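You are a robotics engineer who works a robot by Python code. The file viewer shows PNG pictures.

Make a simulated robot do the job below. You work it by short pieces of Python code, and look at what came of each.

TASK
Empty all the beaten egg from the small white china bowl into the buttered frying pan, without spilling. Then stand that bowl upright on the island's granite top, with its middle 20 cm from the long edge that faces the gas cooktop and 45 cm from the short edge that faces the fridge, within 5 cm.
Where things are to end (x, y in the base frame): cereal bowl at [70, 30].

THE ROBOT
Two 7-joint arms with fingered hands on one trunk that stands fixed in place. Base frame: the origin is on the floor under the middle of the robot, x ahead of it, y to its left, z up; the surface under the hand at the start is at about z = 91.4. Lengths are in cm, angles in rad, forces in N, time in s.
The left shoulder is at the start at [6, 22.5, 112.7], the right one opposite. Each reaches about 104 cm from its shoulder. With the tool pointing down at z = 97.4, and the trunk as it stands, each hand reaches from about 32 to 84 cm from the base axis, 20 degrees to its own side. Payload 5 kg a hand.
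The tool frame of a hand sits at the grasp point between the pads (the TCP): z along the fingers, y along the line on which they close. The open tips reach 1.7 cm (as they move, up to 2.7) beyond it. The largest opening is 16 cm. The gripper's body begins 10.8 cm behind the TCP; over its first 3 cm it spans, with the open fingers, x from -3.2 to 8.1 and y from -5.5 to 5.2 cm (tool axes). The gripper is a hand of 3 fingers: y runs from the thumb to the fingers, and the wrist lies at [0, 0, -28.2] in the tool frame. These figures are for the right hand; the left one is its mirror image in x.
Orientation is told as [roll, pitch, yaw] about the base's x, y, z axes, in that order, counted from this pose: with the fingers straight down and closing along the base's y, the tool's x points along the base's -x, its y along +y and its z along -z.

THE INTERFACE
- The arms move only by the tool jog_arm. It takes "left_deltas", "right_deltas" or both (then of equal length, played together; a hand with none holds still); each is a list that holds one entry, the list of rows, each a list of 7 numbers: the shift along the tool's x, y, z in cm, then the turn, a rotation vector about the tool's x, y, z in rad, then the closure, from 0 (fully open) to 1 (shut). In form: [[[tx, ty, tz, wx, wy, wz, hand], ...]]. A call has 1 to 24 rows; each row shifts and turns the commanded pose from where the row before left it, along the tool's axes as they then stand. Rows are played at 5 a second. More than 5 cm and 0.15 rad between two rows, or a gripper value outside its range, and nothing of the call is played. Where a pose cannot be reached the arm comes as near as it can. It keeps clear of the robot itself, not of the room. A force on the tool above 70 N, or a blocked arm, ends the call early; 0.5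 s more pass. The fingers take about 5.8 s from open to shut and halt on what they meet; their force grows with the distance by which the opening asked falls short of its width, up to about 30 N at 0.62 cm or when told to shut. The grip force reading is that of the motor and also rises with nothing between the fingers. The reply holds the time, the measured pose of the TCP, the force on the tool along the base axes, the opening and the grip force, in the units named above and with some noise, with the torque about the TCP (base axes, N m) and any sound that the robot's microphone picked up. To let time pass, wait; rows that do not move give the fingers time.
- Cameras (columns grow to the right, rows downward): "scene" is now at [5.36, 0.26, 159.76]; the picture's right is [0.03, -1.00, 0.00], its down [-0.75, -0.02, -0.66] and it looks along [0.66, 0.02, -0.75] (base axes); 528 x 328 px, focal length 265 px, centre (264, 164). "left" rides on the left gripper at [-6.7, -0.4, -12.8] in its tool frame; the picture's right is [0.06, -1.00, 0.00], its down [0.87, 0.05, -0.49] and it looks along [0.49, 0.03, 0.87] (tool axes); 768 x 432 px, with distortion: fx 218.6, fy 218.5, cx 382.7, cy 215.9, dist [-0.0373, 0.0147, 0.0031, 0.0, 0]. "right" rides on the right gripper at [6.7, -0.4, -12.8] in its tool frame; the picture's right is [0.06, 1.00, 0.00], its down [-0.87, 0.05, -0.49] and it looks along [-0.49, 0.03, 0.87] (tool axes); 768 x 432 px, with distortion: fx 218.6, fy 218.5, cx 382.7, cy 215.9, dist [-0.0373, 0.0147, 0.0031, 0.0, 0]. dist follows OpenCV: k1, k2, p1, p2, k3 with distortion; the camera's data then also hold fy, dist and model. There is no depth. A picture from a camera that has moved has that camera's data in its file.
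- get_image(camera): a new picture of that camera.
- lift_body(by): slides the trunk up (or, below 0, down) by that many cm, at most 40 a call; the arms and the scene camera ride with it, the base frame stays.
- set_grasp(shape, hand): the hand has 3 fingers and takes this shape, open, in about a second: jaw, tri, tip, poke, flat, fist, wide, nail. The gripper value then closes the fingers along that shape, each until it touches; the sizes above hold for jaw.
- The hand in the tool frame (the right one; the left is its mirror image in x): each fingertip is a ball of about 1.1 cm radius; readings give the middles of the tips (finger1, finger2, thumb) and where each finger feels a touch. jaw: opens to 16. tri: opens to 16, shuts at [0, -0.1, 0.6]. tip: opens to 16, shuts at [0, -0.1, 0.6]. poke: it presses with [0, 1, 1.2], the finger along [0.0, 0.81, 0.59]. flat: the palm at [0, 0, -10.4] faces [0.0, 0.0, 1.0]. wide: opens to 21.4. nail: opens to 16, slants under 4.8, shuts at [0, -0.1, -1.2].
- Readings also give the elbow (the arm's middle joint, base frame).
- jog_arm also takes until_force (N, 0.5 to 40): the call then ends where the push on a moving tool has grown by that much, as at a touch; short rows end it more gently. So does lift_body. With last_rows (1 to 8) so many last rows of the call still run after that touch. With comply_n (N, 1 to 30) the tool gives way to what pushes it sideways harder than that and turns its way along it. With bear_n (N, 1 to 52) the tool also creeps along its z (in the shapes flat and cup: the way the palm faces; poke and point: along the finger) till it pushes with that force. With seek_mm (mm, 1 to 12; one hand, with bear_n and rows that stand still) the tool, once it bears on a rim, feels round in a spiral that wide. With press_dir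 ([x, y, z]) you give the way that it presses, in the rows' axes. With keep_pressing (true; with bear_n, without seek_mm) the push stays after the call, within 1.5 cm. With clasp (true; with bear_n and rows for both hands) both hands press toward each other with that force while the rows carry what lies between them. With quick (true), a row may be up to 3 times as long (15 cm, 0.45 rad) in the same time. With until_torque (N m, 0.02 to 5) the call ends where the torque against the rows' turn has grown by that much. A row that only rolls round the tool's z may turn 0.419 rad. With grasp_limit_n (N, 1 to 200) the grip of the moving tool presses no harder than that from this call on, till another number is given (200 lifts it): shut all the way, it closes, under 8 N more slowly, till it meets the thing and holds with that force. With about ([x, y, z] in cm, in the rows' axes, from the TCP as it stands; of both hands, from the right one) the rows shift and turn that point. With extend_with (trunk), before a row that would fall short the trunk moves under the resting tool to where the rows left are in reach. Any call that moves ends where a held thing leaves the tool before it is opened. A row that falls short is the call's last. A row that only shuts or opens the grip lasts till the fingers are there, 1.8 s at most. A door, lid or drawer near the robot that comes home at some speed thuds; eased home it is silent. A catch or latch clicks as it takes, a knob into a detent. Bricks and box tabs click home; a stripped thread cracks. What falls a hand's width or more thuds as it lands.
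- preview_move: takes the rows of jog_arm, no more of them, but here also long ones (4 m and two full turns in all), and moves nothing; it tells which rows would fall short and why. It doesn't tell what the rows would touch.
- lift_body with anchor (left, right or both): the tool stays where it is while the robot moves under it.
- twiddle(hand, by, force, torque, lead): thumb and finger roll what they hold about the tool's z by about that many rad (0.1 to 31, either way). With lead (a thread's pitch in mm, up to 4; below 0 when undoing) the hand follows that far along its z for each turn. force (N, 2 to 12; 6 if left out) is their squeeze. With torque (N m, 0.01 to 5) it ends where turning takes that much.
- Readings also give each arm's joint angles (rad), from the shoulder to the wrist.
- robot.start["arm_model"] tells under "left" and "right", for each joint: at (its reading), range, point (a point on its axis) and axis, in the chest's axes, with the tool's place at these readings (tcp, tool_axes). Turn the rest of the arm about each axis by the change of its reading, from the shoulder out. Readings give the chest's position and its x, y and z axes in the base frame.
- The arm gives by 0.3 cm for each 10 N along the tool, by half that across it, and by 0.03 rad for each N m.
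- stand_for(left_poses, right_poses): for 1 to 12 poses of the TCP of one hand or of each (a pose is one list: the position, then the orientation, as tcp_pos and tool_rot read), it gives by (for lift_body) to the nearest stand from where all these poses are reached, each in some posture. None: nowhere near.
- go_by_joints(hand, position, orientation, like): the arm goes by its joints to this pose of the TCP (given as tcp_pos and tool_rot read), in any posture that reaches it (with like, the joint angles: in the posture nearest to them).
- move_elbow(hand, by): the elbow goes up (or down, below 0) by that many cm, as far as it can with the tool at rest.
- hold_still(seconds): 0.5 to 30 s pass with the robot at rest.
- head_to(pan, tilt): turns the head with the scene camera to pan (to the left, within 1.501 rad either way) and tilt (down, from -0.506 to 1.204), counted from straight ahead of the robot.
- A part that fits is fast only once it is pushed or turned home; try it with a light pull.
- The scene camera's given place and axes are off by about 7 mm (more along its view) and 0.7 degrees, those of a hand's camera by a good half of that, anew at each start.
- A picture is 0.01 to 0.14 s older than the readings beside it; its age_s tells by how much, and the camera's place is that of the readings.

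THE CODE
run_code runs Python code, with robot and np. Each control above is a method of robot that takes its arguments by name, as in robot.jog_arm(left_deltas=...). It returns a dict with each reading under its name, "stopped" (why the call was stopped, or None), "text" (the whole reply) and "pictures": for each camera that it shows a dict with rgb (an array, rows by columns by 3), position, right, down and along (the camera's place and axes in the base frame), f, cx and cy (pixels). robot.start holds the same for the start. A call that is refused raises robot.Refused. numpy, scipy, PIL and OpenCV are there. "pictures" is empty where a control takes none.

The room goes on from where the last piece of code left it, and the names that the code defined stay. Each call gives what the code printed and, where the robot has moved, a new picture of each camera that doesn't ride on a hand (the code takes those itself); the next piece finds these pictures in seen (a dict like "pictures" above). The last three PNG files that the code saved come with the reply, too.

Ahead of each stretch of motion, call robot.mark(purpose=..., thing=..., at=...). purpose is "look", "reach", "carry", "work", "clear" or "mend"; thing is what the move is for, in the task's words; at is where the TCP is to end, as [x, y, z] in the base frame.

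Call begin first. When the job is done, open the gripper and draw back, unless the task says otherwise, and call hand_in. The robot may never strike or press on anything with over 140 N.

Request:
begin()

```text
The code runs in /workdir/runs/start0.
time_s: 0.0
left_tcp_pos: [49.37, 27.16, 136.01]
left_tool_rot: [-0.001, -0.001, 0.001]
left_contact_force: [0.6, 1.2, 0.1]
left_wrist_torque: [-0.01, -0.01, -0.02]
left_opening: 15.97
left_gripper_force: 0.1
left_shape: jaw
left_fingertips: [[-1.51, 9.09, 0.65], [1.53, 9.01, 0.6], [-0.03, -9.23, 0.46]]
left_joint angles: [-0.541, 0.204, -0.321, 1.161, -1.168, 2.358, 0.843]
left_elbow: [16.66, 31.16, 150.43]
right_tcp_pos: [50.56, -16.41, 130.91]
right_tool_rot: [0.001, 0.002, -0.001]
right_contact_force: [-0.7, -0.2, 0.8]
right_wrist_torque: [0.0, 0.02, -0.01]
right_opening: 15.97
right_gripper_force: 0.2
right_shape: jaw
right_fingertips: [[1.5, 9.06, 0.64], [-1.51, 9.05, 0.7], [0.07, -9.2, 0.51]]
right_joint angles: [-0.264, 0.271, 0.253, 1.311, -1.126, 2.157, -1.84]
right_elbow: [19.59, -30.98, 149.69]
trunk travel left (down, up): [-51.5, 7.5]
chest position: [-0.05, 0.02, 112.62]
chest axes: [[1.0, 0.0004, -0.0001], [-0.0004, 1.0, 0.0], [0.0001, 0.0, 1.0]]
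head pan, tilt: [0.031, 0.85]
at 0 s; pictures: scene
```

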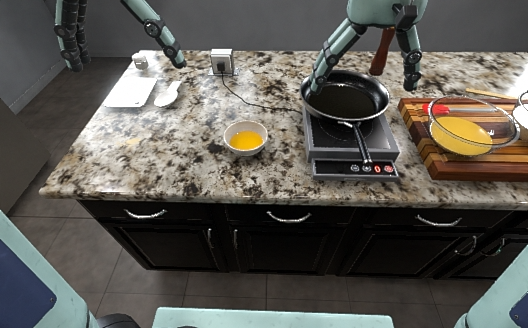

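```python
from PIL import Image
import cv2, json
print(robot.start.keys())
print(robot.start['arm_model'])
def save(p,name,scale=1,crop=None):
    im=Image.fromarray(np.asarray(p['rgb']).astype(np.uint8))
    if crop: im=im.crop(crop)
    if scale!=1: im=im.resize((int(im.width*scale),int(im.height*scale)),Image.LANCZOS)
    im.save(name)
P0={}
for c in ['scene','left','right']:
    r=robot.get_image(camera=c)
    p=r['pictures'][c]; P0[c]=p
    print({k:v for k,v in p.items() if k!='rgb'})
save(P0['scene'],'s.png',3)
save(P0['left'],'l.png',2)
save(P0['right'],'r.png',2)
```

```text
dict_keys(['stopped', 'text', 'time_s', 'left_tcp_pos', 'left_tool_rot', 'left_contact_force', 'left_wrist_torque', 'left_opening', 'left_gripper_force', 'left_shape', 'left_fingertips', 'left_joint angles', 'left_elbow', 'right_tcp_pos', 'right_tool_rot', 'right_contact_force', 'right_wrist_torque', 'right_opening', 'right_gripper_force', 'right_shape', 'right_fingertips', 'right_joint angles', 'right_elbow', 'trunk travel left (down, up)', 'chest position', 'chest axes', 'head pan, tilt', 'pictures', 'arm_model'])
{'left': {'at': [-0.54088, 0.20385, -0.32097, 1.15977, -1.16815, 2.35811, 0.84299], 'range': [[-2.25147, 2.25147], [-1.46608, 2.05949], [-2.56563, 2.56563], [0.03491, 2.56563], [-2.86234, 2.86234], [-2.86234, 2.86234], [-3.00197, 3.00197]], 'point': [[5.99, 16.62, -16.03], [5.99, 22.48, 0.01], [8.08, 25.35, 11.53], [16.69, 31.02, 37.97], [26.55, 30.64, 44.74], [49.34, 27.16, 51.51], [49.34, 27.15, 44.51]], 'axis': [[-0.0001, 0.3429, 0.9394], [0.515, 0.8053, -0.2939], [-0.1735, -0.2378, -0.9557], [0.2237, 0.9355, -0.2734], [-0.9486, 0.1445, -0.2818], [-0.577, 0.6466, 0.499], [-0.0005, 0.0014, 1.0]], 'slides': [False, False, False, False, False, False, False], 'tcp': [49.35, 27.12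, 23.33], 'tool_axes': [[-1.0, -0.0012, -0.0005], [-0.0012, 1.0, -0.0014], [0.0005, -0.0014, -1.0]]}, 'right': {'at': [-0.26354, 0.27018, 0.25325, 1.31109, -1.12574, 2.15705, -1.83888], 'range': [[-2.25147, 2.25147], [-1.46608, 2.05949], [-2.56563, 2.56563], [0.03491, 2.56563], [-2.86234, 2.86234], [-2.86234, 2.86234], [-3.00197, 3.00197]], 'point': [[5.99, -16.63, -16.03], [5.99, -22.49, 0.01], [9.1, -25.68, 11.2], [19.59, -31.02, 37.03], [29.6, -27.38, 42.47], [50.59, -16.39, 46.43], [50.6, -16.38, 39.43]], 'axis': [[0.0001, 0.3429, -0.9394], [-0.2605, 0.9069, 0.3311], [0.2576, -0.2652, 0.9292], [-0.4853, 0.796, 0.3617], [0.8737, 0.4577, 0.1649], [0.2293, 0.8352, -0.4999], [0.0001, 0.0003, -1.0]], 'slides': [False, False, False, False, False, False, False], 'tcp': [50.6, -16.38, 18.25], 'tool_axes': [[-1.0, -0.0003, -0.0001], [-0.0003, 1.0, 0.0003], [0.0001, 0.0003, -1.0]]}}
{'position': array([  5.36,   0.26, 159.76]), 'right': array([ 0.0311, -0.9995,  0.    ]), 'down': array([-0.7513, -0.0234, -0.6596]), 'along': array([ 0.6592,  0.0205, -0.7517]), 'f': 265.4, 'cx': 264.0, 'cy': 164.0, 'age_s': 0.026}
{'position': array([ 56.15,  26.79, 148.93]), 'right': array([-0.0607, -0.9982,  0.003 ]), 'down': array([-0.869 ,  0.0544,  0.4918]), 'along': array([-0.491 ,  0.0272, -0.8707]), 'f': 218.6, 'cx': 382.7, 'cy': 215.9, 'fy': 218.5, 'dist': array([-0.0373,  0.0147,  0.0031,  0.    ,  0.    ]), 'model': 'radial', 'age_s': 0.053}
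{'position': array([ 44.07, -16.76, 143.79]), 'right': array([-6.200e-02,  9.981e-01, -4.000e-04]), 'down': array([0.87  , 0.0542, 0.4901]), 'along': array([ 0.4891,  0.03  , -0.8717]), 'f': 218.6, 'cx': 382.7, 'cy': 215.9, 'fy': 218.5, 'dist': array([-0.0373,  0.0147,  0.0031,  0.    ,  0.    ]), 'model': 'radial', 'age_s': 0.028}
at 0 s; pictures: s.png, l.png, r.png
```

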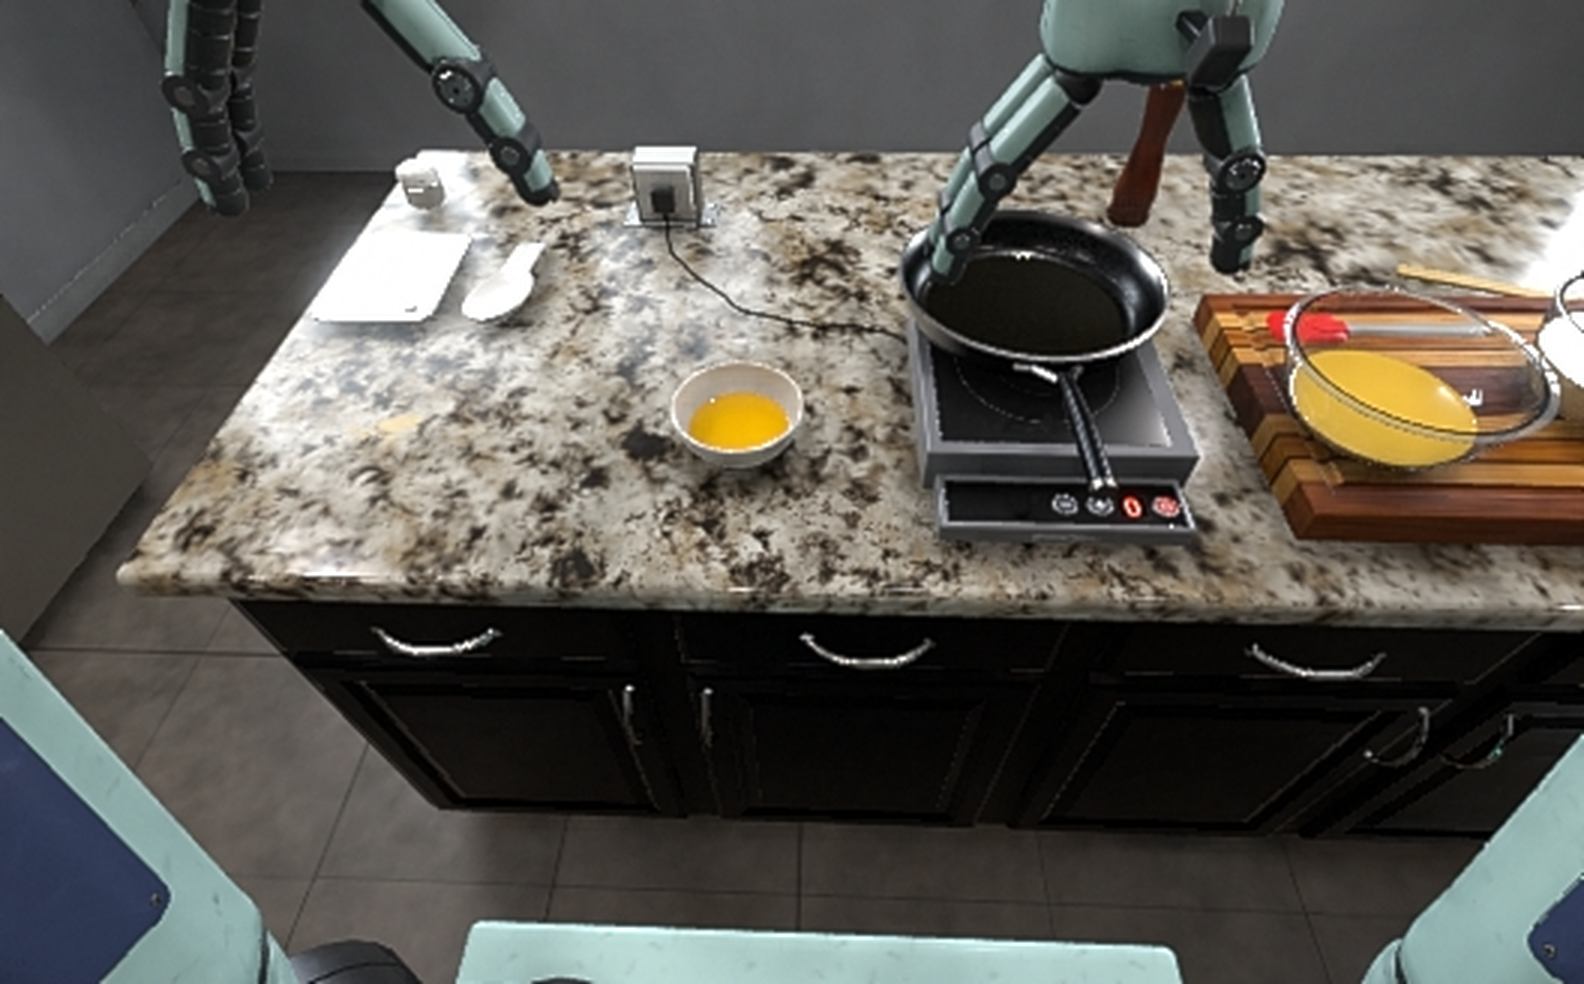

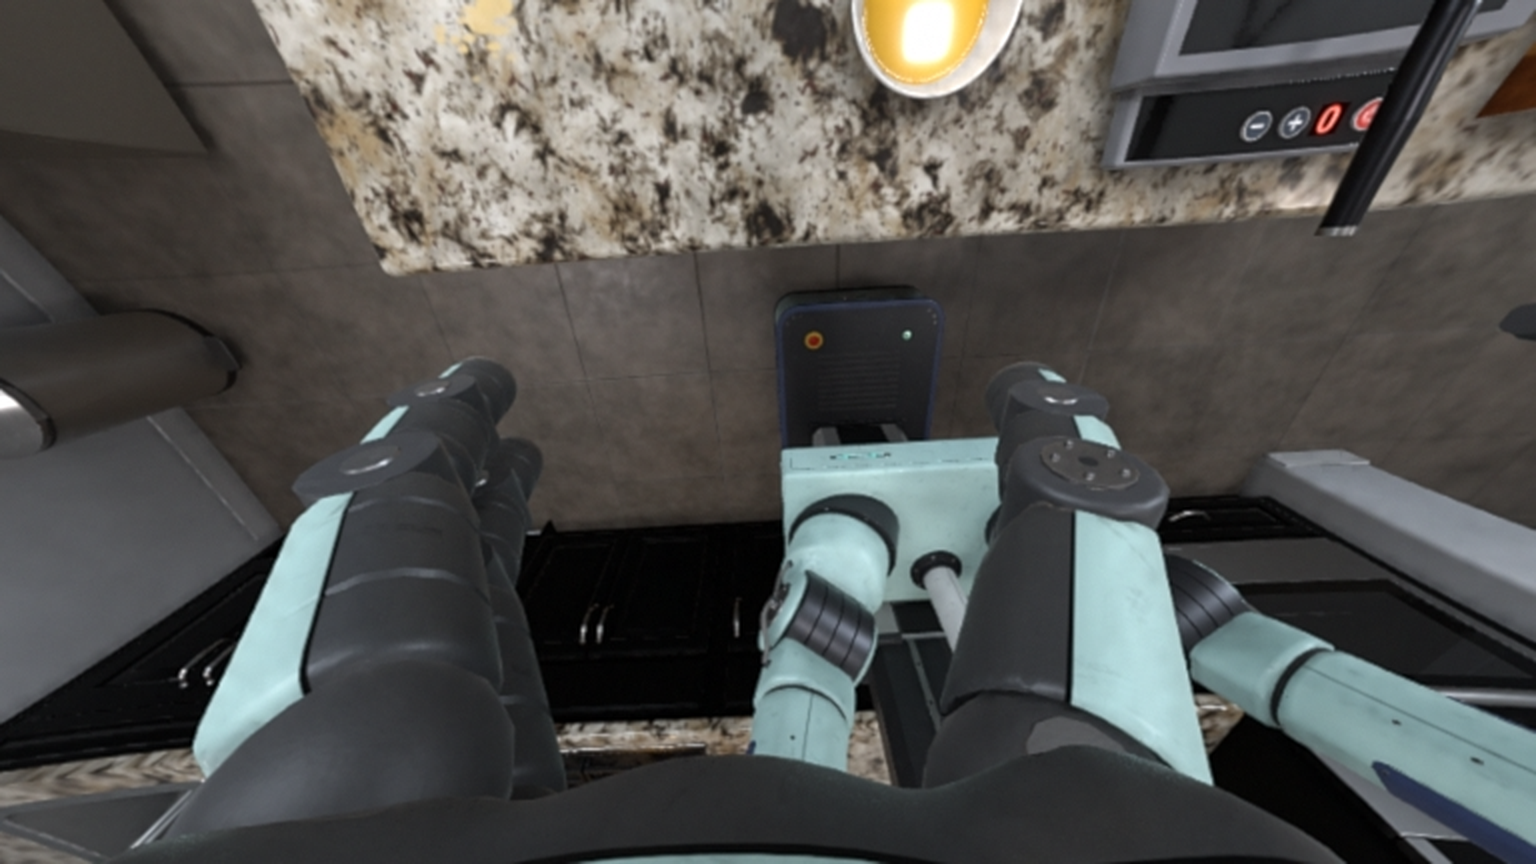

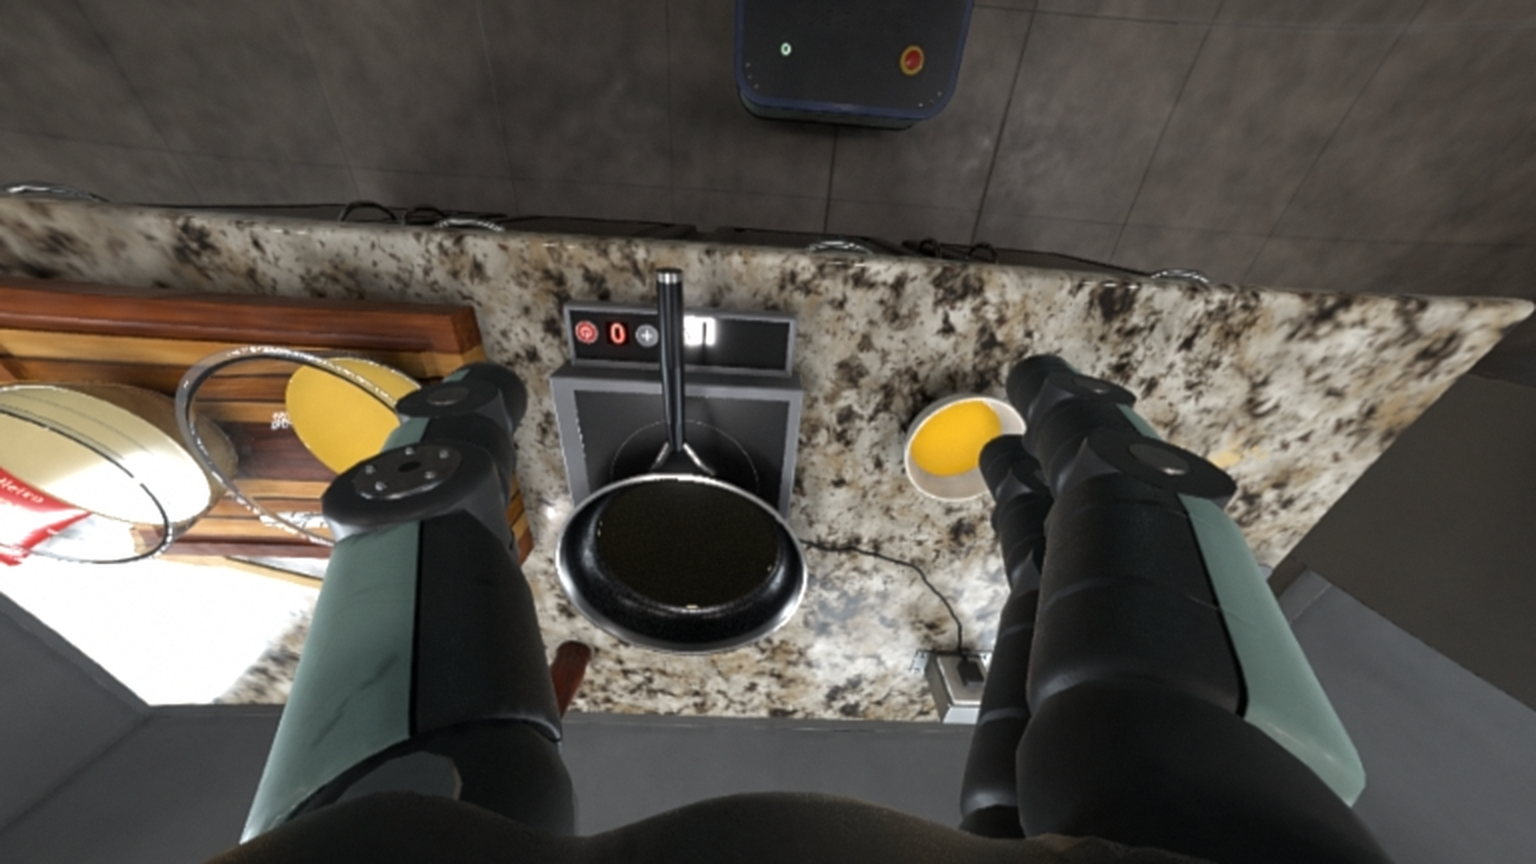

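```python
from scipy.spatial.transform import Rotation as Rot
from scipy.optimize import least_squares
def Kd(p):
    K=np.array([[p['f'],0,p['cx']],[0,p.get('fy',p['f']),p['cy']],[0,0,1.]])
    return K,np.array(p.get('dist',np.zeros(5)),float)
def ray(p,u,v):
    K,d=Kd(p)
    x,y=cv2.undistortPointsIter(np.array([[[u,v]]],float),K,d,None,None,(3,100,1e-9))[0,0]
    r=x*p['right']+y*p['down']+p['along']; return r/np.linalg.norm(r)
def bp(p,u,v,z):
    r=ray(p,u,v); return p['position']+r*(z-p['position'][2])/r[2]
def proj(p,X):
    X=np.atleast_2d(X)-p['position']
    C=np.stack([X@p['right'],X@p['down'],X@p['along']],1)
    K,d=Kd(p)
    return cv2.projectPoints(C,np.zeros(3),np.zeros(3),K,d)[0][:,0]
np.set_printoptions(precision=2,suppress=True)
S=P0['scene']
for n,(u,v) in dict(cornerNL=(122,570),farL=(420,152),near=(800,595),nearR=(1500,612),stain=(400,425),bowlbase=(738,450),board=(425,320),spoonrest=(485,318)).items():
    print(n,bp(S,u/3,v/3,91.4))
print(bp(P0['left'],385/2,270/2,91.4),bp(P0['left'],255/2,0,91.4),bp(P0['left'],1000/2,232/2,91.4),bp(P0['left'],490/2,20/2,91.4))
print(bp(P0['right'],1530/2,305/2,91.4),bp(P0['right'],1225/2,458/2,91.4))
save(S,'s.png',12,(210,110,285,170))
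save(P0['left'],'l.png',9,(415,0,525,60))
save(P0['right'],'r.png',10,(440,185,525,260))
```

```text
cornerNL [52.21 72.22 91.4 ]
farL [145.78  72.61  91.4 ]
near [51.28  0.87 91.4 ]
nearR [ 51.43 -69.76  91.4 ]
stain [74.79 50.79 91.4 ]
bowlbase [71.8  8.8 91.4]
board [95.93 54.82 91.4 ]
spoonrest [96.66 46.5  91.4 ]
[50.49 75.39 91.4 ] [75.28 75.13 91.4 ] [49.97 -1.68 91.4 ] [73.   53.25 91.4 ]
[50.63 72.19 91.4 ] [73.41 51.98 91.4 ]
at 0 s; pictures: s.png, l.png, r.png
```

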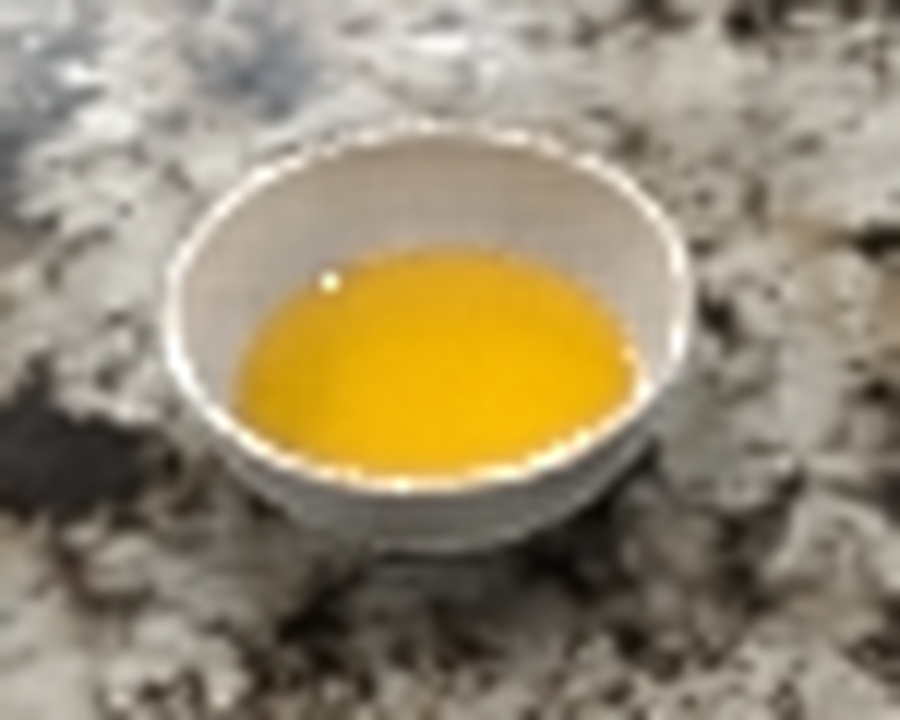

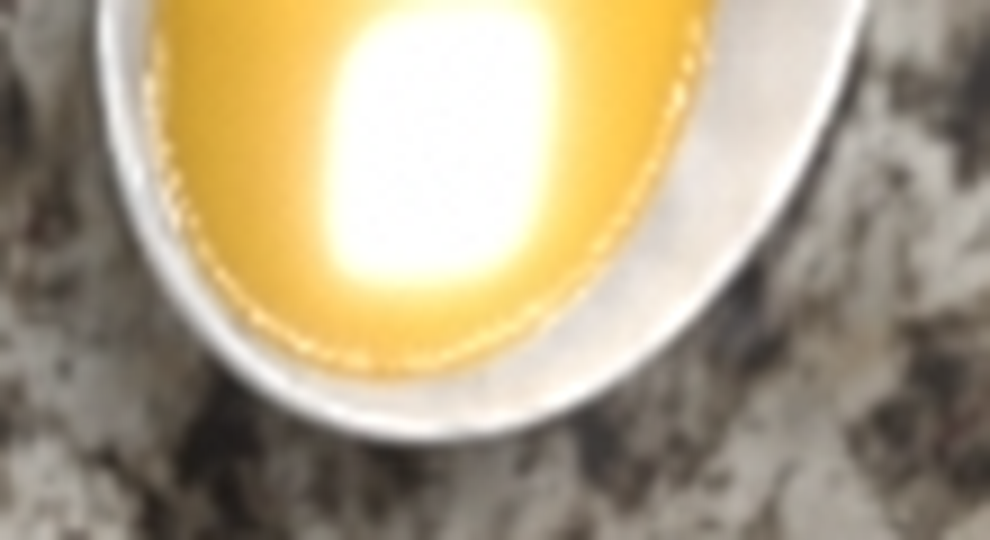

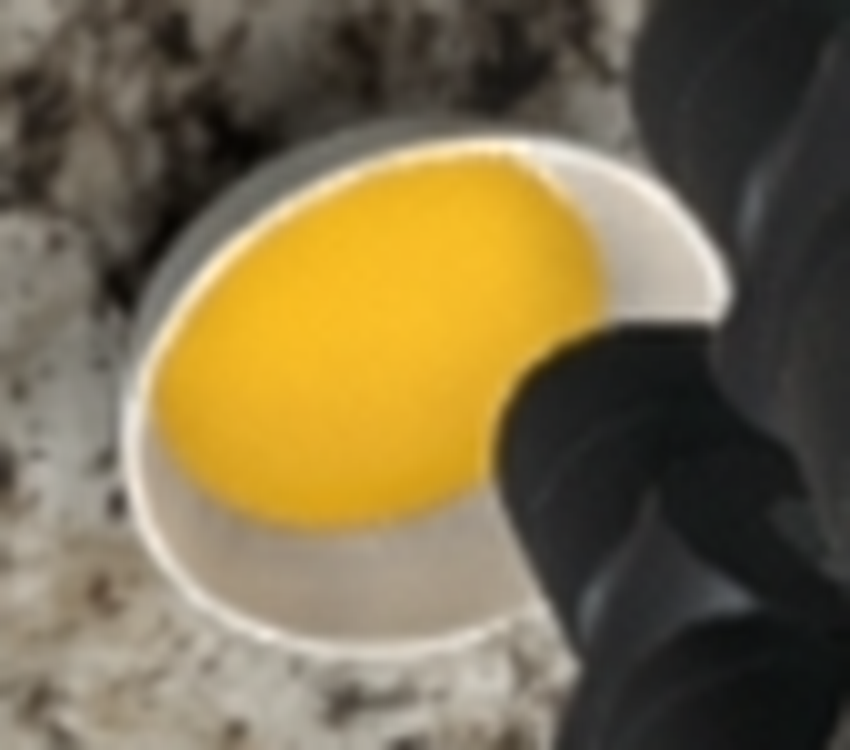

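```python
def un(pts,scale,off): return [((x)/scale+off[0]-0.5,(y)/scale+off[1]-0.5) for x,y in pts]
def fitcirc(obs,x0):
    def res(q):
        out=[]
        for p,pts in obs:
            for u,v in pts:
                X=bp(p,u,v,q[2]); out.append(np.hypot(X[0]-q[0],X[1]-q[1])-q[3])
        return out
    s=least_squares(res,x0); return s.x,np.std(s.fun)
def fitz(p,pts,z):
    X=np.array([bp(p,u,v,z) for u,v in pts])
    s=least_squares(lambda q:np.hypot(X[:,0]-q[0],X[:,1]-q[1])-q[2],[*X.mean(0)[:2],7]); return s.x
L=P0['left'];R_=P0['right']
rs=un([(165,320),(195,225),(280,155),(430,120),(570,148),(660,215),(692,295),(660,385),(560,455),(410,493),(270,465),(195,400)],12,(210,110))
rl=un([(97,30),(115,160),(180,305),(290,405),(420,442),(560,415),(700,320),(800,180),(865,20)],9,(415,0))
rr=un([(122,460),(150,345),(230,240),(360,160),(500,135),(620,160),(705,230),(733,295),(500,630),(380,660),(260,640),(160,565)],10,(440,185))
print('rim',fitcirc([(S,rs),(L,rl),(R_,rr)],[72,9,98,7]))
print('rim LR',fitcirc([(L,rl),(R_,rr)],[72,9,98,7]))
print('rim LS',fitcirc([(L,rl),(S,rs)],[72,9,98,7]))
for z in (97,98,99): print(z,fitz(S,rs,z),fitz(L,rl,z),fitz(R_,rr,z))
es=un([(235,400),(260,330),(350,262),(450,245),(550,262),(620,320),(640,370)],12,(210,110))
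el=un([(145,40),(160,200),(240,320),(380,382),(520,345),(640,225),(715,30)],9,(415,0))
er=un([(155,400),(200,490),(330,535),(450,505),(608,290),(585,210),(530,160)],10,(440,185))
print('egg',fitcirc([(S,es),(L,el),(R_,er)],[72,9,96,5]))
save(S,'s.png',8,(285,55,415,190))
save(R_,'r.png',6,(265,125,415,335))
```

```text
rim (array([71.16,  9.61, 98.78,  7.71]), np.float64(0.8296714304118836))
rim LR (array([71.41, 10.33, 97.06,  7.87]), np.float64(0.227819322912904))
rim LS (array([71.67,  9.71, 98.72,  7.92]), np.float64(0.918383405243014))
97 [74.05  9.02  7.78] [70.87 10.42  7.7 ] [71.62 10.25  7.75]
98 [72.96  8.88  7.66] [70.59 10.74  7.55] [71.03  9.67  7.58]
99 [71.87  8.75  7.53] [70.3  11.05  7.41] [70.44  9.1   7.42]
egg (array([71.46,  9.67, 94.67,  6.42]), np.float64(0.8714891886813128))
at 0 s; pictures: s.png, r.png
```

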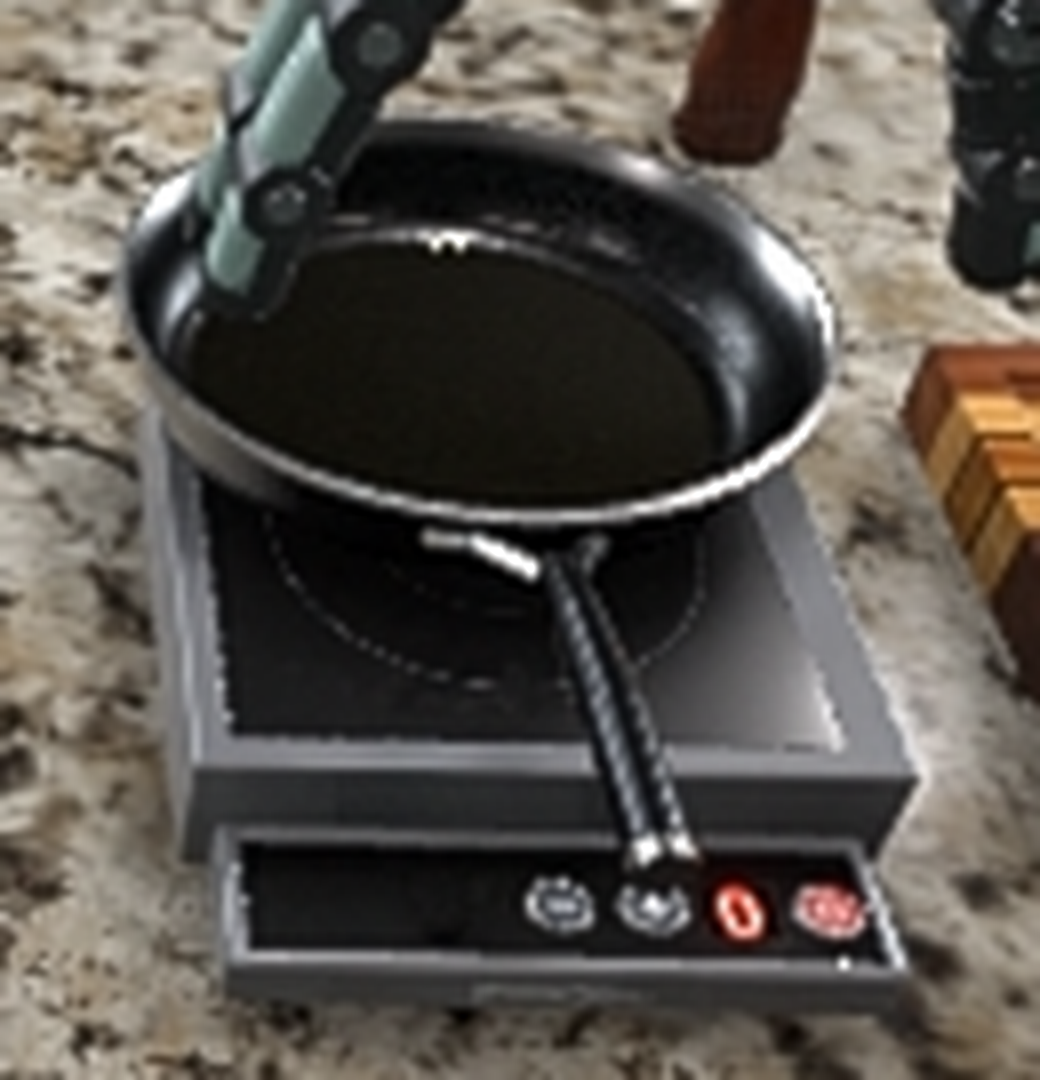

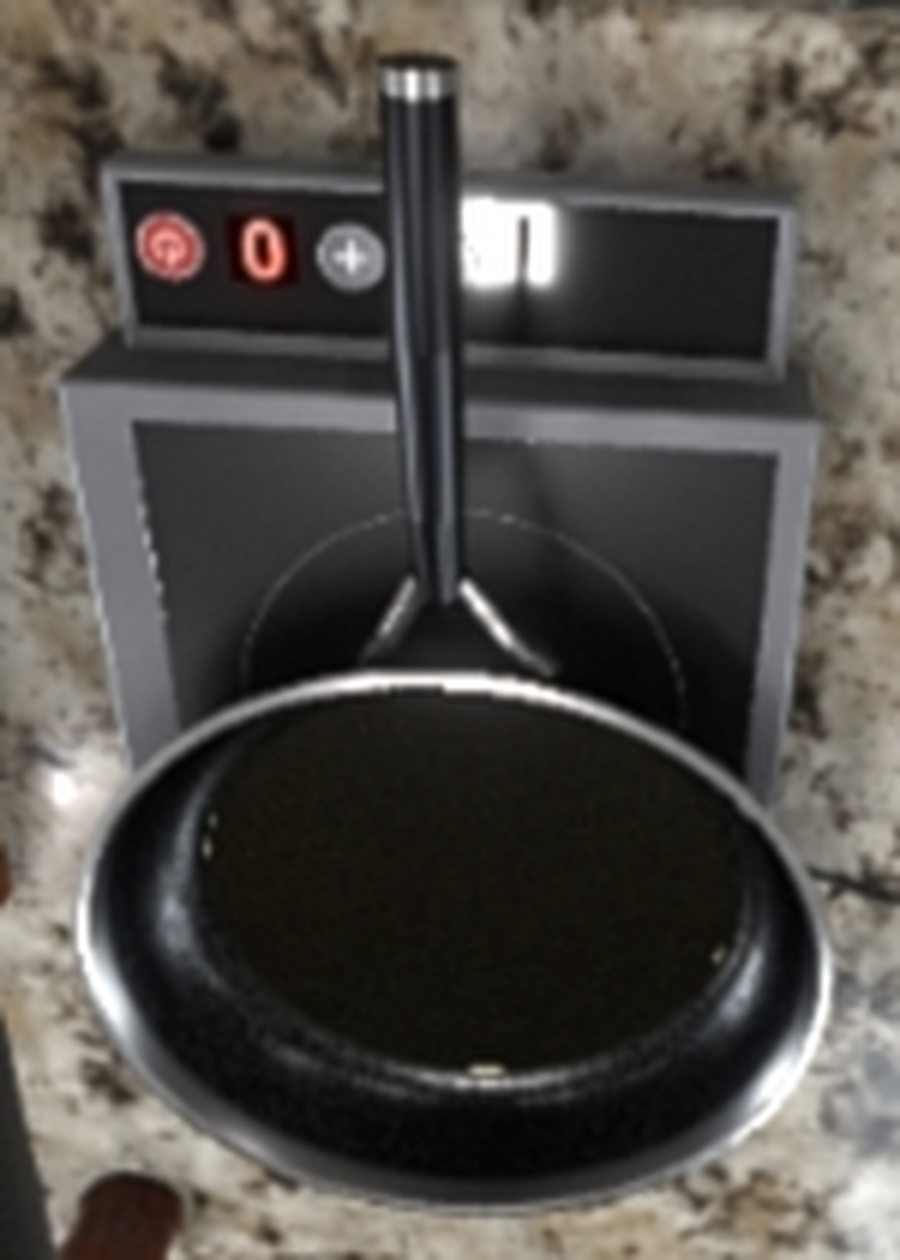

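```python
def ortho(p,z=91.4,xr=(45,150),yr=(-60,80),res=0.2):
    xs=np.arange(xr[1],xr[0],-res); ys=np.arange(yr[1],yr[0],-res)
    X,Y=np.meshgrid(xs,ys,indexing='ij')
    pts=np.stack([X.ravel(),Y.ravel(),np.full(X.size,z)],1)
    D=pts-p['position']; C=np.stack([D@p['right'],D@p['down'],D@p['along']],1)
    K,d=Kd(p); ok=C[:,2]>1
    x=C[:,0]/np.maximum(C[:,2],1);y=C[:,1]/np.maximum(C[:,2],1);r2=x*x+y*y
    k=1+d[0]*r2+d[1]*r2*r2
    u=(x*k+2*d[2]*x*y)*K[0,0]+K[0,2]; v=(y*k+d[2]*(r2+2*y*y))*K[1,1]+K[1,2]
    u[~ok]=-10
    return cv2.remap(np.asarray(p['rgb']).astype(np.uint8),u.reshape(X.shape).astype('f4'),v.reshape(X.shape).astype('f4'),cv2.INTER_CUBIC)
O={c:ortho(P0[c]) for c in P0}
Image.fromarray(np.vstack([np.hstack([O['scene'],O['left']]),np.hstack([O['right'],O['right']*0])])).save('o.png')
def match(A,B,w=20,s=22,th=0.75):
    a=cv2.GaussianBlur(cv2.cvtColor(A,cv2.COLOR_RGB2GRAY),(0,0),1);b=cv2.GaussianBlur(cv2.cvtColor(B,cv2.COLOR_RGB2GRAY),(0,0),1);out=[]
    for i in range(w+s,a.shape[0]-w-s,20):
        for j in range(w+s,a.shape[1]-w-s,20):
            t=a[i-w:i+w+1,j-w:j+w+1]
            if t.std()<12 or t.min()==0: continue
            m=cv2.matchTemplate(b[i-w-s:i+w+s+1,j-w-s:j+w+s+1],t,cv2.TM_CCOEFF_NORMED)
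            _,mx,_,(dx,dy)=cv2.minMaxLoc(m)
            if mx>th and 0<dx<2*s and 0<dy<2*s:
                out.append((150-i*.2,80-j*.2,150-(i+dy-s)*.2,80-(j+dx-s)*.2,mx))
    return np.array(out)
def good(m):
    x,y=m[:,0],m[:,1]
    return m[(x>55)&(y<69)&(y>-5)&(np.hypot(x-75,y-10)>17)&(x<100)]
M={}
for a,b in [('scene','left'),('scene','right'),('left','right')]:
    M[a,b]=good(match(O[a],O[b],th=0.85)); m=M[a,b]; print(a,b,len(m),np.median(m[:,2:4]-m[:,:2],0),np.std(m[:,2:4]-m[:,:2],0))
```

```text
scene left 51 [-1.8  2.2] [0.11 0.17]
scene right 62 [-1.4  0.5] [0.3  0.27]
left right 37 [ 0.4 -1.8] [0.08 0.28]
at 0 s; pictures: o.png
```

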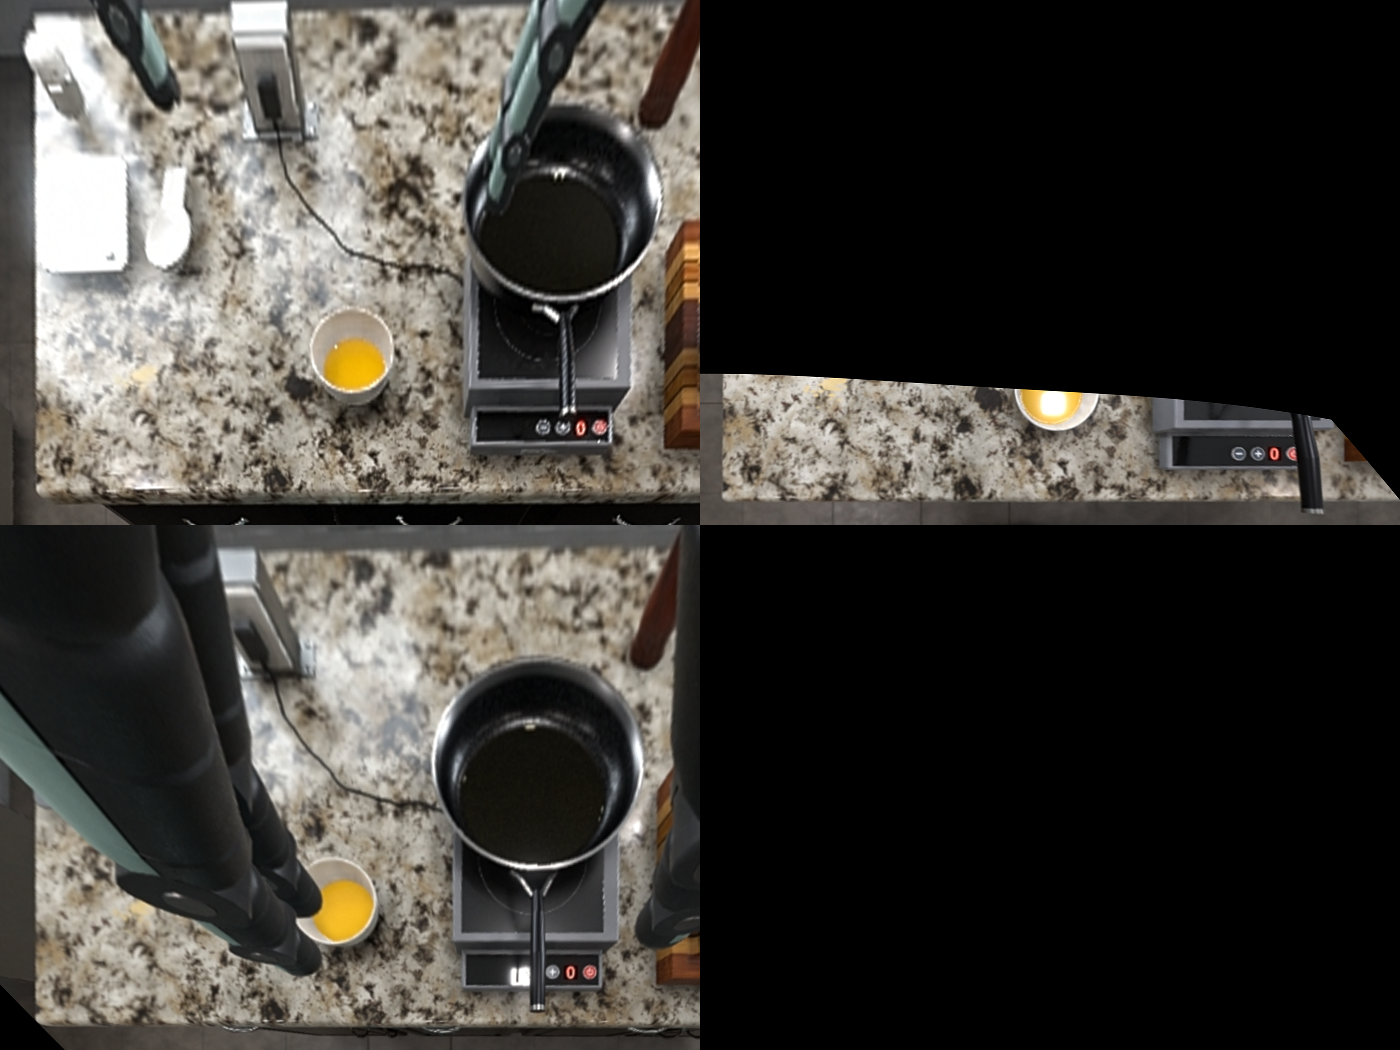

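```python
def corr(p,q):
    A=np.stack([p['right'],p['down'],p['along']],1)
    U,_,Vt=np.linalg.svd(A);A=U@Vt
    B=A@Rot.from_rotvec(q[3:6]).as_matrix()
    o=dict(p);o['position']=p['position']+A@q[:3];o['right'],o['down'],o['along']=B.T
    return o
def nrm(p,uv):
    K,d=Kd(p); xy=cv2.undistortPointsIter(np.array(uv,float).reshape(-1,1,2),K,d,None,None,(3,100,1e-9))[:,0]
    return np.c_[xy,np.ones(len(xy))]
def bpn(p,n,z):
    r=n@np.stack([p['right'],p['down'],p['along']]); return p['position']+r*((z-p['position'][2])/r[:,2])[:,None]
cams=['scene','left','right']
MM=[]
for (a,b),m in M.items():
    z=np.full(len(m),91.4)
    MM.append((a,b,nrm(P0[a],proj(P0[a],np.c_[m[:,:2],z])),nrm(P0[b],proj(P0[b],np.c_[m[:,2:4],z]))))
ps=un([(120,260),(145,195),(400,118),(560,130),(720,185),(815,270),(838,340),(795,445),(680,505),(530,527),(350,497),(220,432),(140,340)],8,(285,55))
pr=un([(75,930),(105,820),(190,730),(300,683),(440,668),(600,700),(740,785),(815,900),(832,990),(790,1095),(660,1185),(490,1218),(300,1185),(150,1080)],6,(265,125))
rimobs=dict(scene=nrm(S,rs),left=nrm(L,rl),right=nrm(R_,rr)); panobs=dict(scene=nrm(S,ps),right=nrm(R_,pr))
def res(x):
    C={c:corr(P0[c],x[6*i:6*i+6]) for i,c in enumerate(cams)}
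    zt=x[18];out=[[(zt-91.4)/0.1]]
    for a,b,na,nb in MM: out.append(((bpn(C[a],na,zt)-bpn(C[b],nb,zt))[:,:2]/0.3).ravel())
    for obs,q in ((rimobs,x[19:23]),(panobs,x[23:27])):
        for c,n in obs.items():
            X=bpn(C[c],n,q[2]); out.append((np.hypot(X[:,0]-q[0],X[:,1]-q[1])-q[3])/0.25)
    for i,k in enumerate((1,.55,.55)):
        out.append(x[6*i:6*i+3]/(np.array([.5,.5,.8])*k)); out.append(x[6*i+3:6*i+6]/(0.009*k))
    return np.concatenate(out)
sol=least_squares(res,np.r_[np.zeros(18),91.4,71,10,98,7.6,85,-25,105,15],loss='soft_l1')
x=sol.x; 
with np.printoptions(precision=3): print(x[:18].reshape(3,6),x[18],x[19:23],x[23:],np.std(sol.fun))
print(np.sqrt(np.diag(np.linalg.inv(sol.jac.T@sol.jac)))[18:])
Q={c:x[6*i:6*i+6] for i,c in enumerate(cams)}
C0={c:corr(P0[c],Q[c]) for c in cams}
Sc,Lc,Rc=[C0[c] for c in cams]
print('egg',fitcirc([(Sc,es),(Lc,el),(Rc,er)],[72,9,96,5]))
bs=un([(190,350),(330,255),(450,245),(600,280),(690,350),(725,440)],8,(285,55));br=un([(208,850),(240,960),(350,1040),(485,1072),(640,1040),(730,950),(742,870)],6,(265,125))
print('butter',fitcirc([(Sc,bs),(Rc,br)],[85,-25,100,10]))
print(bp(Lc,385/2,270/2,91.4),bp(Lc,255/2,0,91.4),bp(Lc,1000/2,232/2,91.4),bp(Sc,420/3,152/3,91.4))
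def tri(obs):
    A=np.zeros((3,3));b=np.zeros(3)
    for p,(u,v) in obs:
        r=ray(p,u,v);Pm=np.eye(3)-np.outer(r,r);A+=Pm;b+=Pm@p['position']
    return np.linalg.solve(A,b)
print('handle end',tri([(Sc,un([(662,855)],8,(285,55))[0]),(Rc,un([(418,70)],6,(265,125))[0]),(Lc,(1338/2,232/2))]))
print('hob corner',tri([(Sc,un([(192,768)],8,(285,55))[0]),(Rc,un([(818,422)],6,(265,125))[0]),(Lc,(1157/2,77/2))]))
def overlay(p,circs,name,scale,crop,pts=None):
    im=np.array(Image.fromarray(np.asarray(p['rgb']).astype(np.uint8)).crop(crop).resize(((crop[2]-crop[0])*scale,(crop[3]-crop[1])*scale),Image.LANCZOS))
    t=np.linspace(0,2*np.pi,60)
    for c in circs:
        X=c if np.ndim(c)==2 else np.c_[c[0]+c[3]*np.cos(t),c[1]+c[3]*np.sin(t),t*0+c[2]]
        uv=(proj(p,X)+0.5-np.array(crop[:2]))*scale
        for a in uv: cv2.circle(im,(int(a[0]),int(a[1])),1,(255,0,0),-1)
    Image.fromarray(im).save(name)
b=x[19:23]
cs=[b,[b[0],b[1],91.4,3.5],[b[0],b[1],93,5.3]]
overlay(Sc,cs,'s.png',12,(210,110,285,170)); overlay(Rc,cs,'r.png',10,(440,185,525,260))
```

```text
[[-0.538  0.519 -0.481 -0.009 -0.009  0.003]
 [ 0.176 -0.072 -0.108  0.001  0.01   0.004]
 [ 0.043  0.036  0.095  0.003  0.008 -0.   ]] 91.40628955123339 [70.73  10.051 98.265  7.547] [ 87.574 -24.261 104.398  15.863] 0.384528244220426
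[0.1  0.32 0.29 0.18 0.07 0.63 0.39 0.41 0.19]
egg (array([70.7 , 10.02, 94.9 ,  5.93]), np.float64(0.0763199556629816))
butter (array([ 86.3 , -24.15, 100.19,  12.  ]), np.float64(0.18807937364579372))
[50.59 74.23 91.4 ] [75.2  74.02 91.4 ] [50.11 -2.65 91.4 ] [142.86  73.62  91.4 ]
handle end [ 50.26 -23.56 108.51]
hob corner [ 63.57 -10.97  98.54]
at 0 s; pictures: s.png, r.png
```

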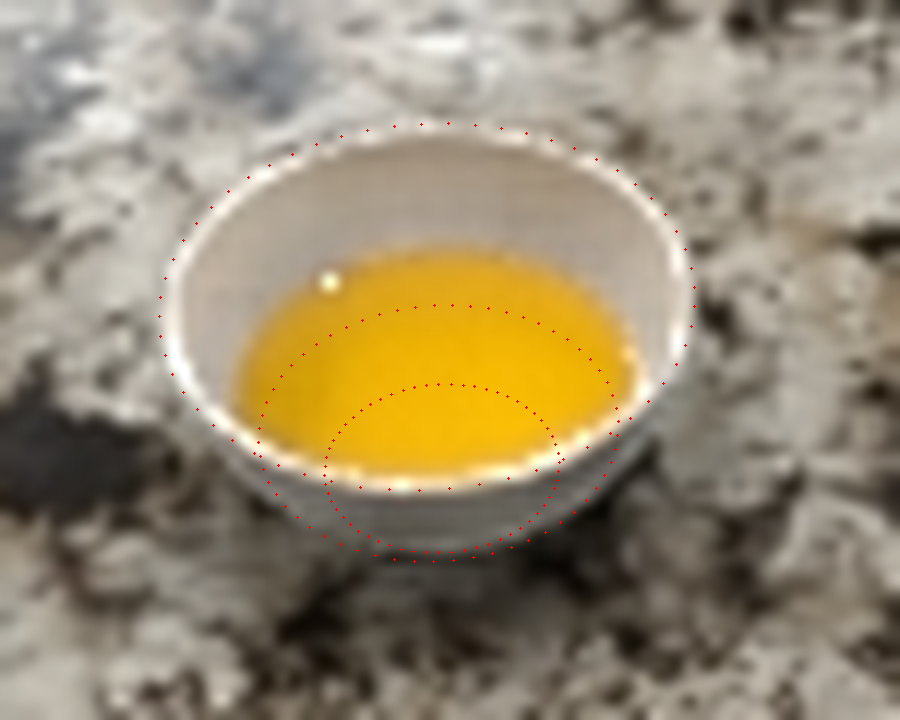

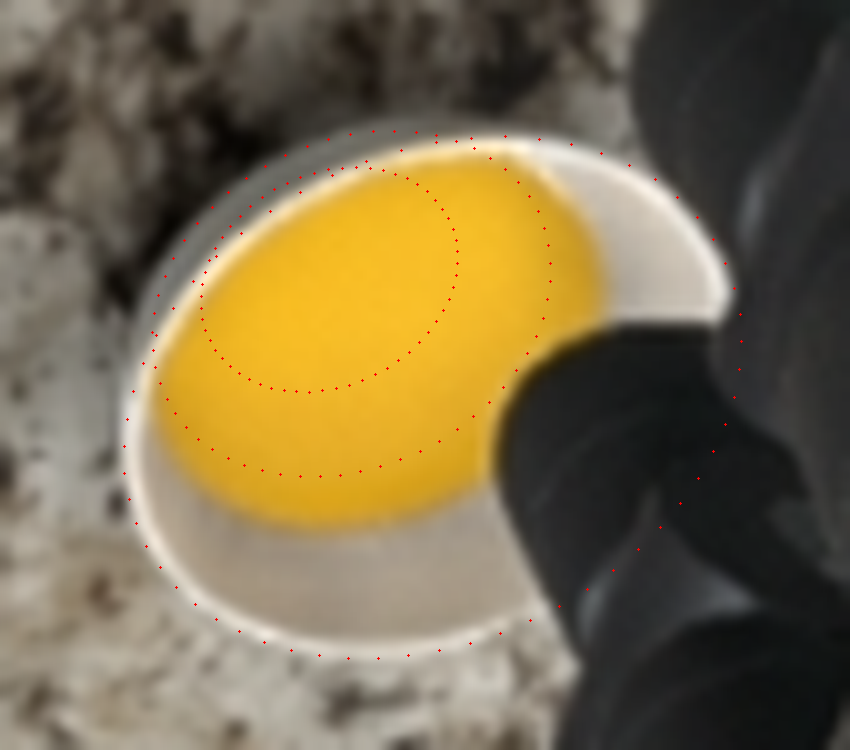

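```python
R0=np.diag([-1.,1,-1])
def rpy2R(r): return Rot.from_euler('xyz',r).as_matrix()@R0
def R2rpy(R): return Rot.from_matrix(R@R0.T).as_euler('xyz')
st=robot.start
def tool(h,r): return np.array(r[h+'_tcp_pos']),rpy2R(r[h+'_tool_rot'])
def onplane(p,h,u,v,xp,r=st):
    t,R=tool(h,r);o=R.T@(p['position']-t);d=R.T@ray(p,u,v);return o+d*(xp-o[0])/d[0]
tR,RR=tool('right',st);tL,RL=tool('left',st)
for n,a,b_ in [('thumb mid',(1240,172),(408,470)),('thumb dist',(1240,230),(445,397)),('fing mid',(997,180),(1160,462)),('fing dist',(962,242),(1092,386))]:
    print(n,RR.T@(tri([(Sc,(a[0]/3-.5,a[1]/3-.5)),(Rc,(b_[0]/2,b_[1]/2))])-tR),[onplane(Rc,'right',b_[0]/2,b_[1]/2,xx) for xx in ((1.3,) if 'thumb' in n else (2.8,))])
save(S,'s.png',8,(295,0,440,105));save(S,'l.png',8,(40,0,200,85))
AM=st['arm_model']
def fk(h,q,chest=np.array([0,0,112.65]),full=False):
    m=AM[h];R=np.eye(3);t=np.zeros(3);pts=[];ax=[]
    for i in range(7):
        p=np.array(m['point'][i]);a=np.array(m['axis'][i]);a/=np.linalg.norm(a)
        pts.append(R@p+t+chest);ax.append(R@a)
        Ri=cv2.Rodrigues(a*(q[i]-m['at'][i]))[0]
        t=t+R@(p-Ri@p);R=R@Ri
    T=R@np.array(m['tcp'])+t+chest;RT=R@np.array(m['tool_axes']).T
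    return (T,RT,np.array(pts),np.array(ax)) if full else (T,RT)
print(fk('left',st['left_joint angles']))
for q4 in (0.035,0.2,0.4,0.6,0.8,1.0,1.5,2,2.3,2.56):
    q=list(st['left_joint angles']);q[3]=q4;_,_,pts,_=fk('left',q,full=True);print(q4,np.linalg.norm(pts[5]-pts[1]))
```

```text
thumb mid [ 1.57 -6.51 -6.24] [array([ 1.3 , -6.85, -5.87])]
thumb dist [ 1.17 -8.28 -2.4 ] [array([ 1.3 , -8.15, -2.68])]
fing mid [ 2.58  7.36 -6.14] [array([ 2.8 ,  6.91, -6.54])]
fing dist [ 2.53  8.75 -2.19] [array([ 2.8 ,  8.1 , -3.01])]
(array([ 49.34,  27.1 , 135.94]), array([[-1., -0., -0.],
       [-0.,  1., -0.],
       [ 0., -0., -1.]]))
0.035 75.6329294428652
0.2 75.90921791207664
0.4 75.55469265354344
0.6 74.44832946076792
0.8 72.60132306836992
1.0 70.03238206668225
1.5 60.64018495532936
2 47.51666292440942
2.3 38.19899257413786
2.56 29.466160971607444
at 0 s; pictures: s.png, l.png
```

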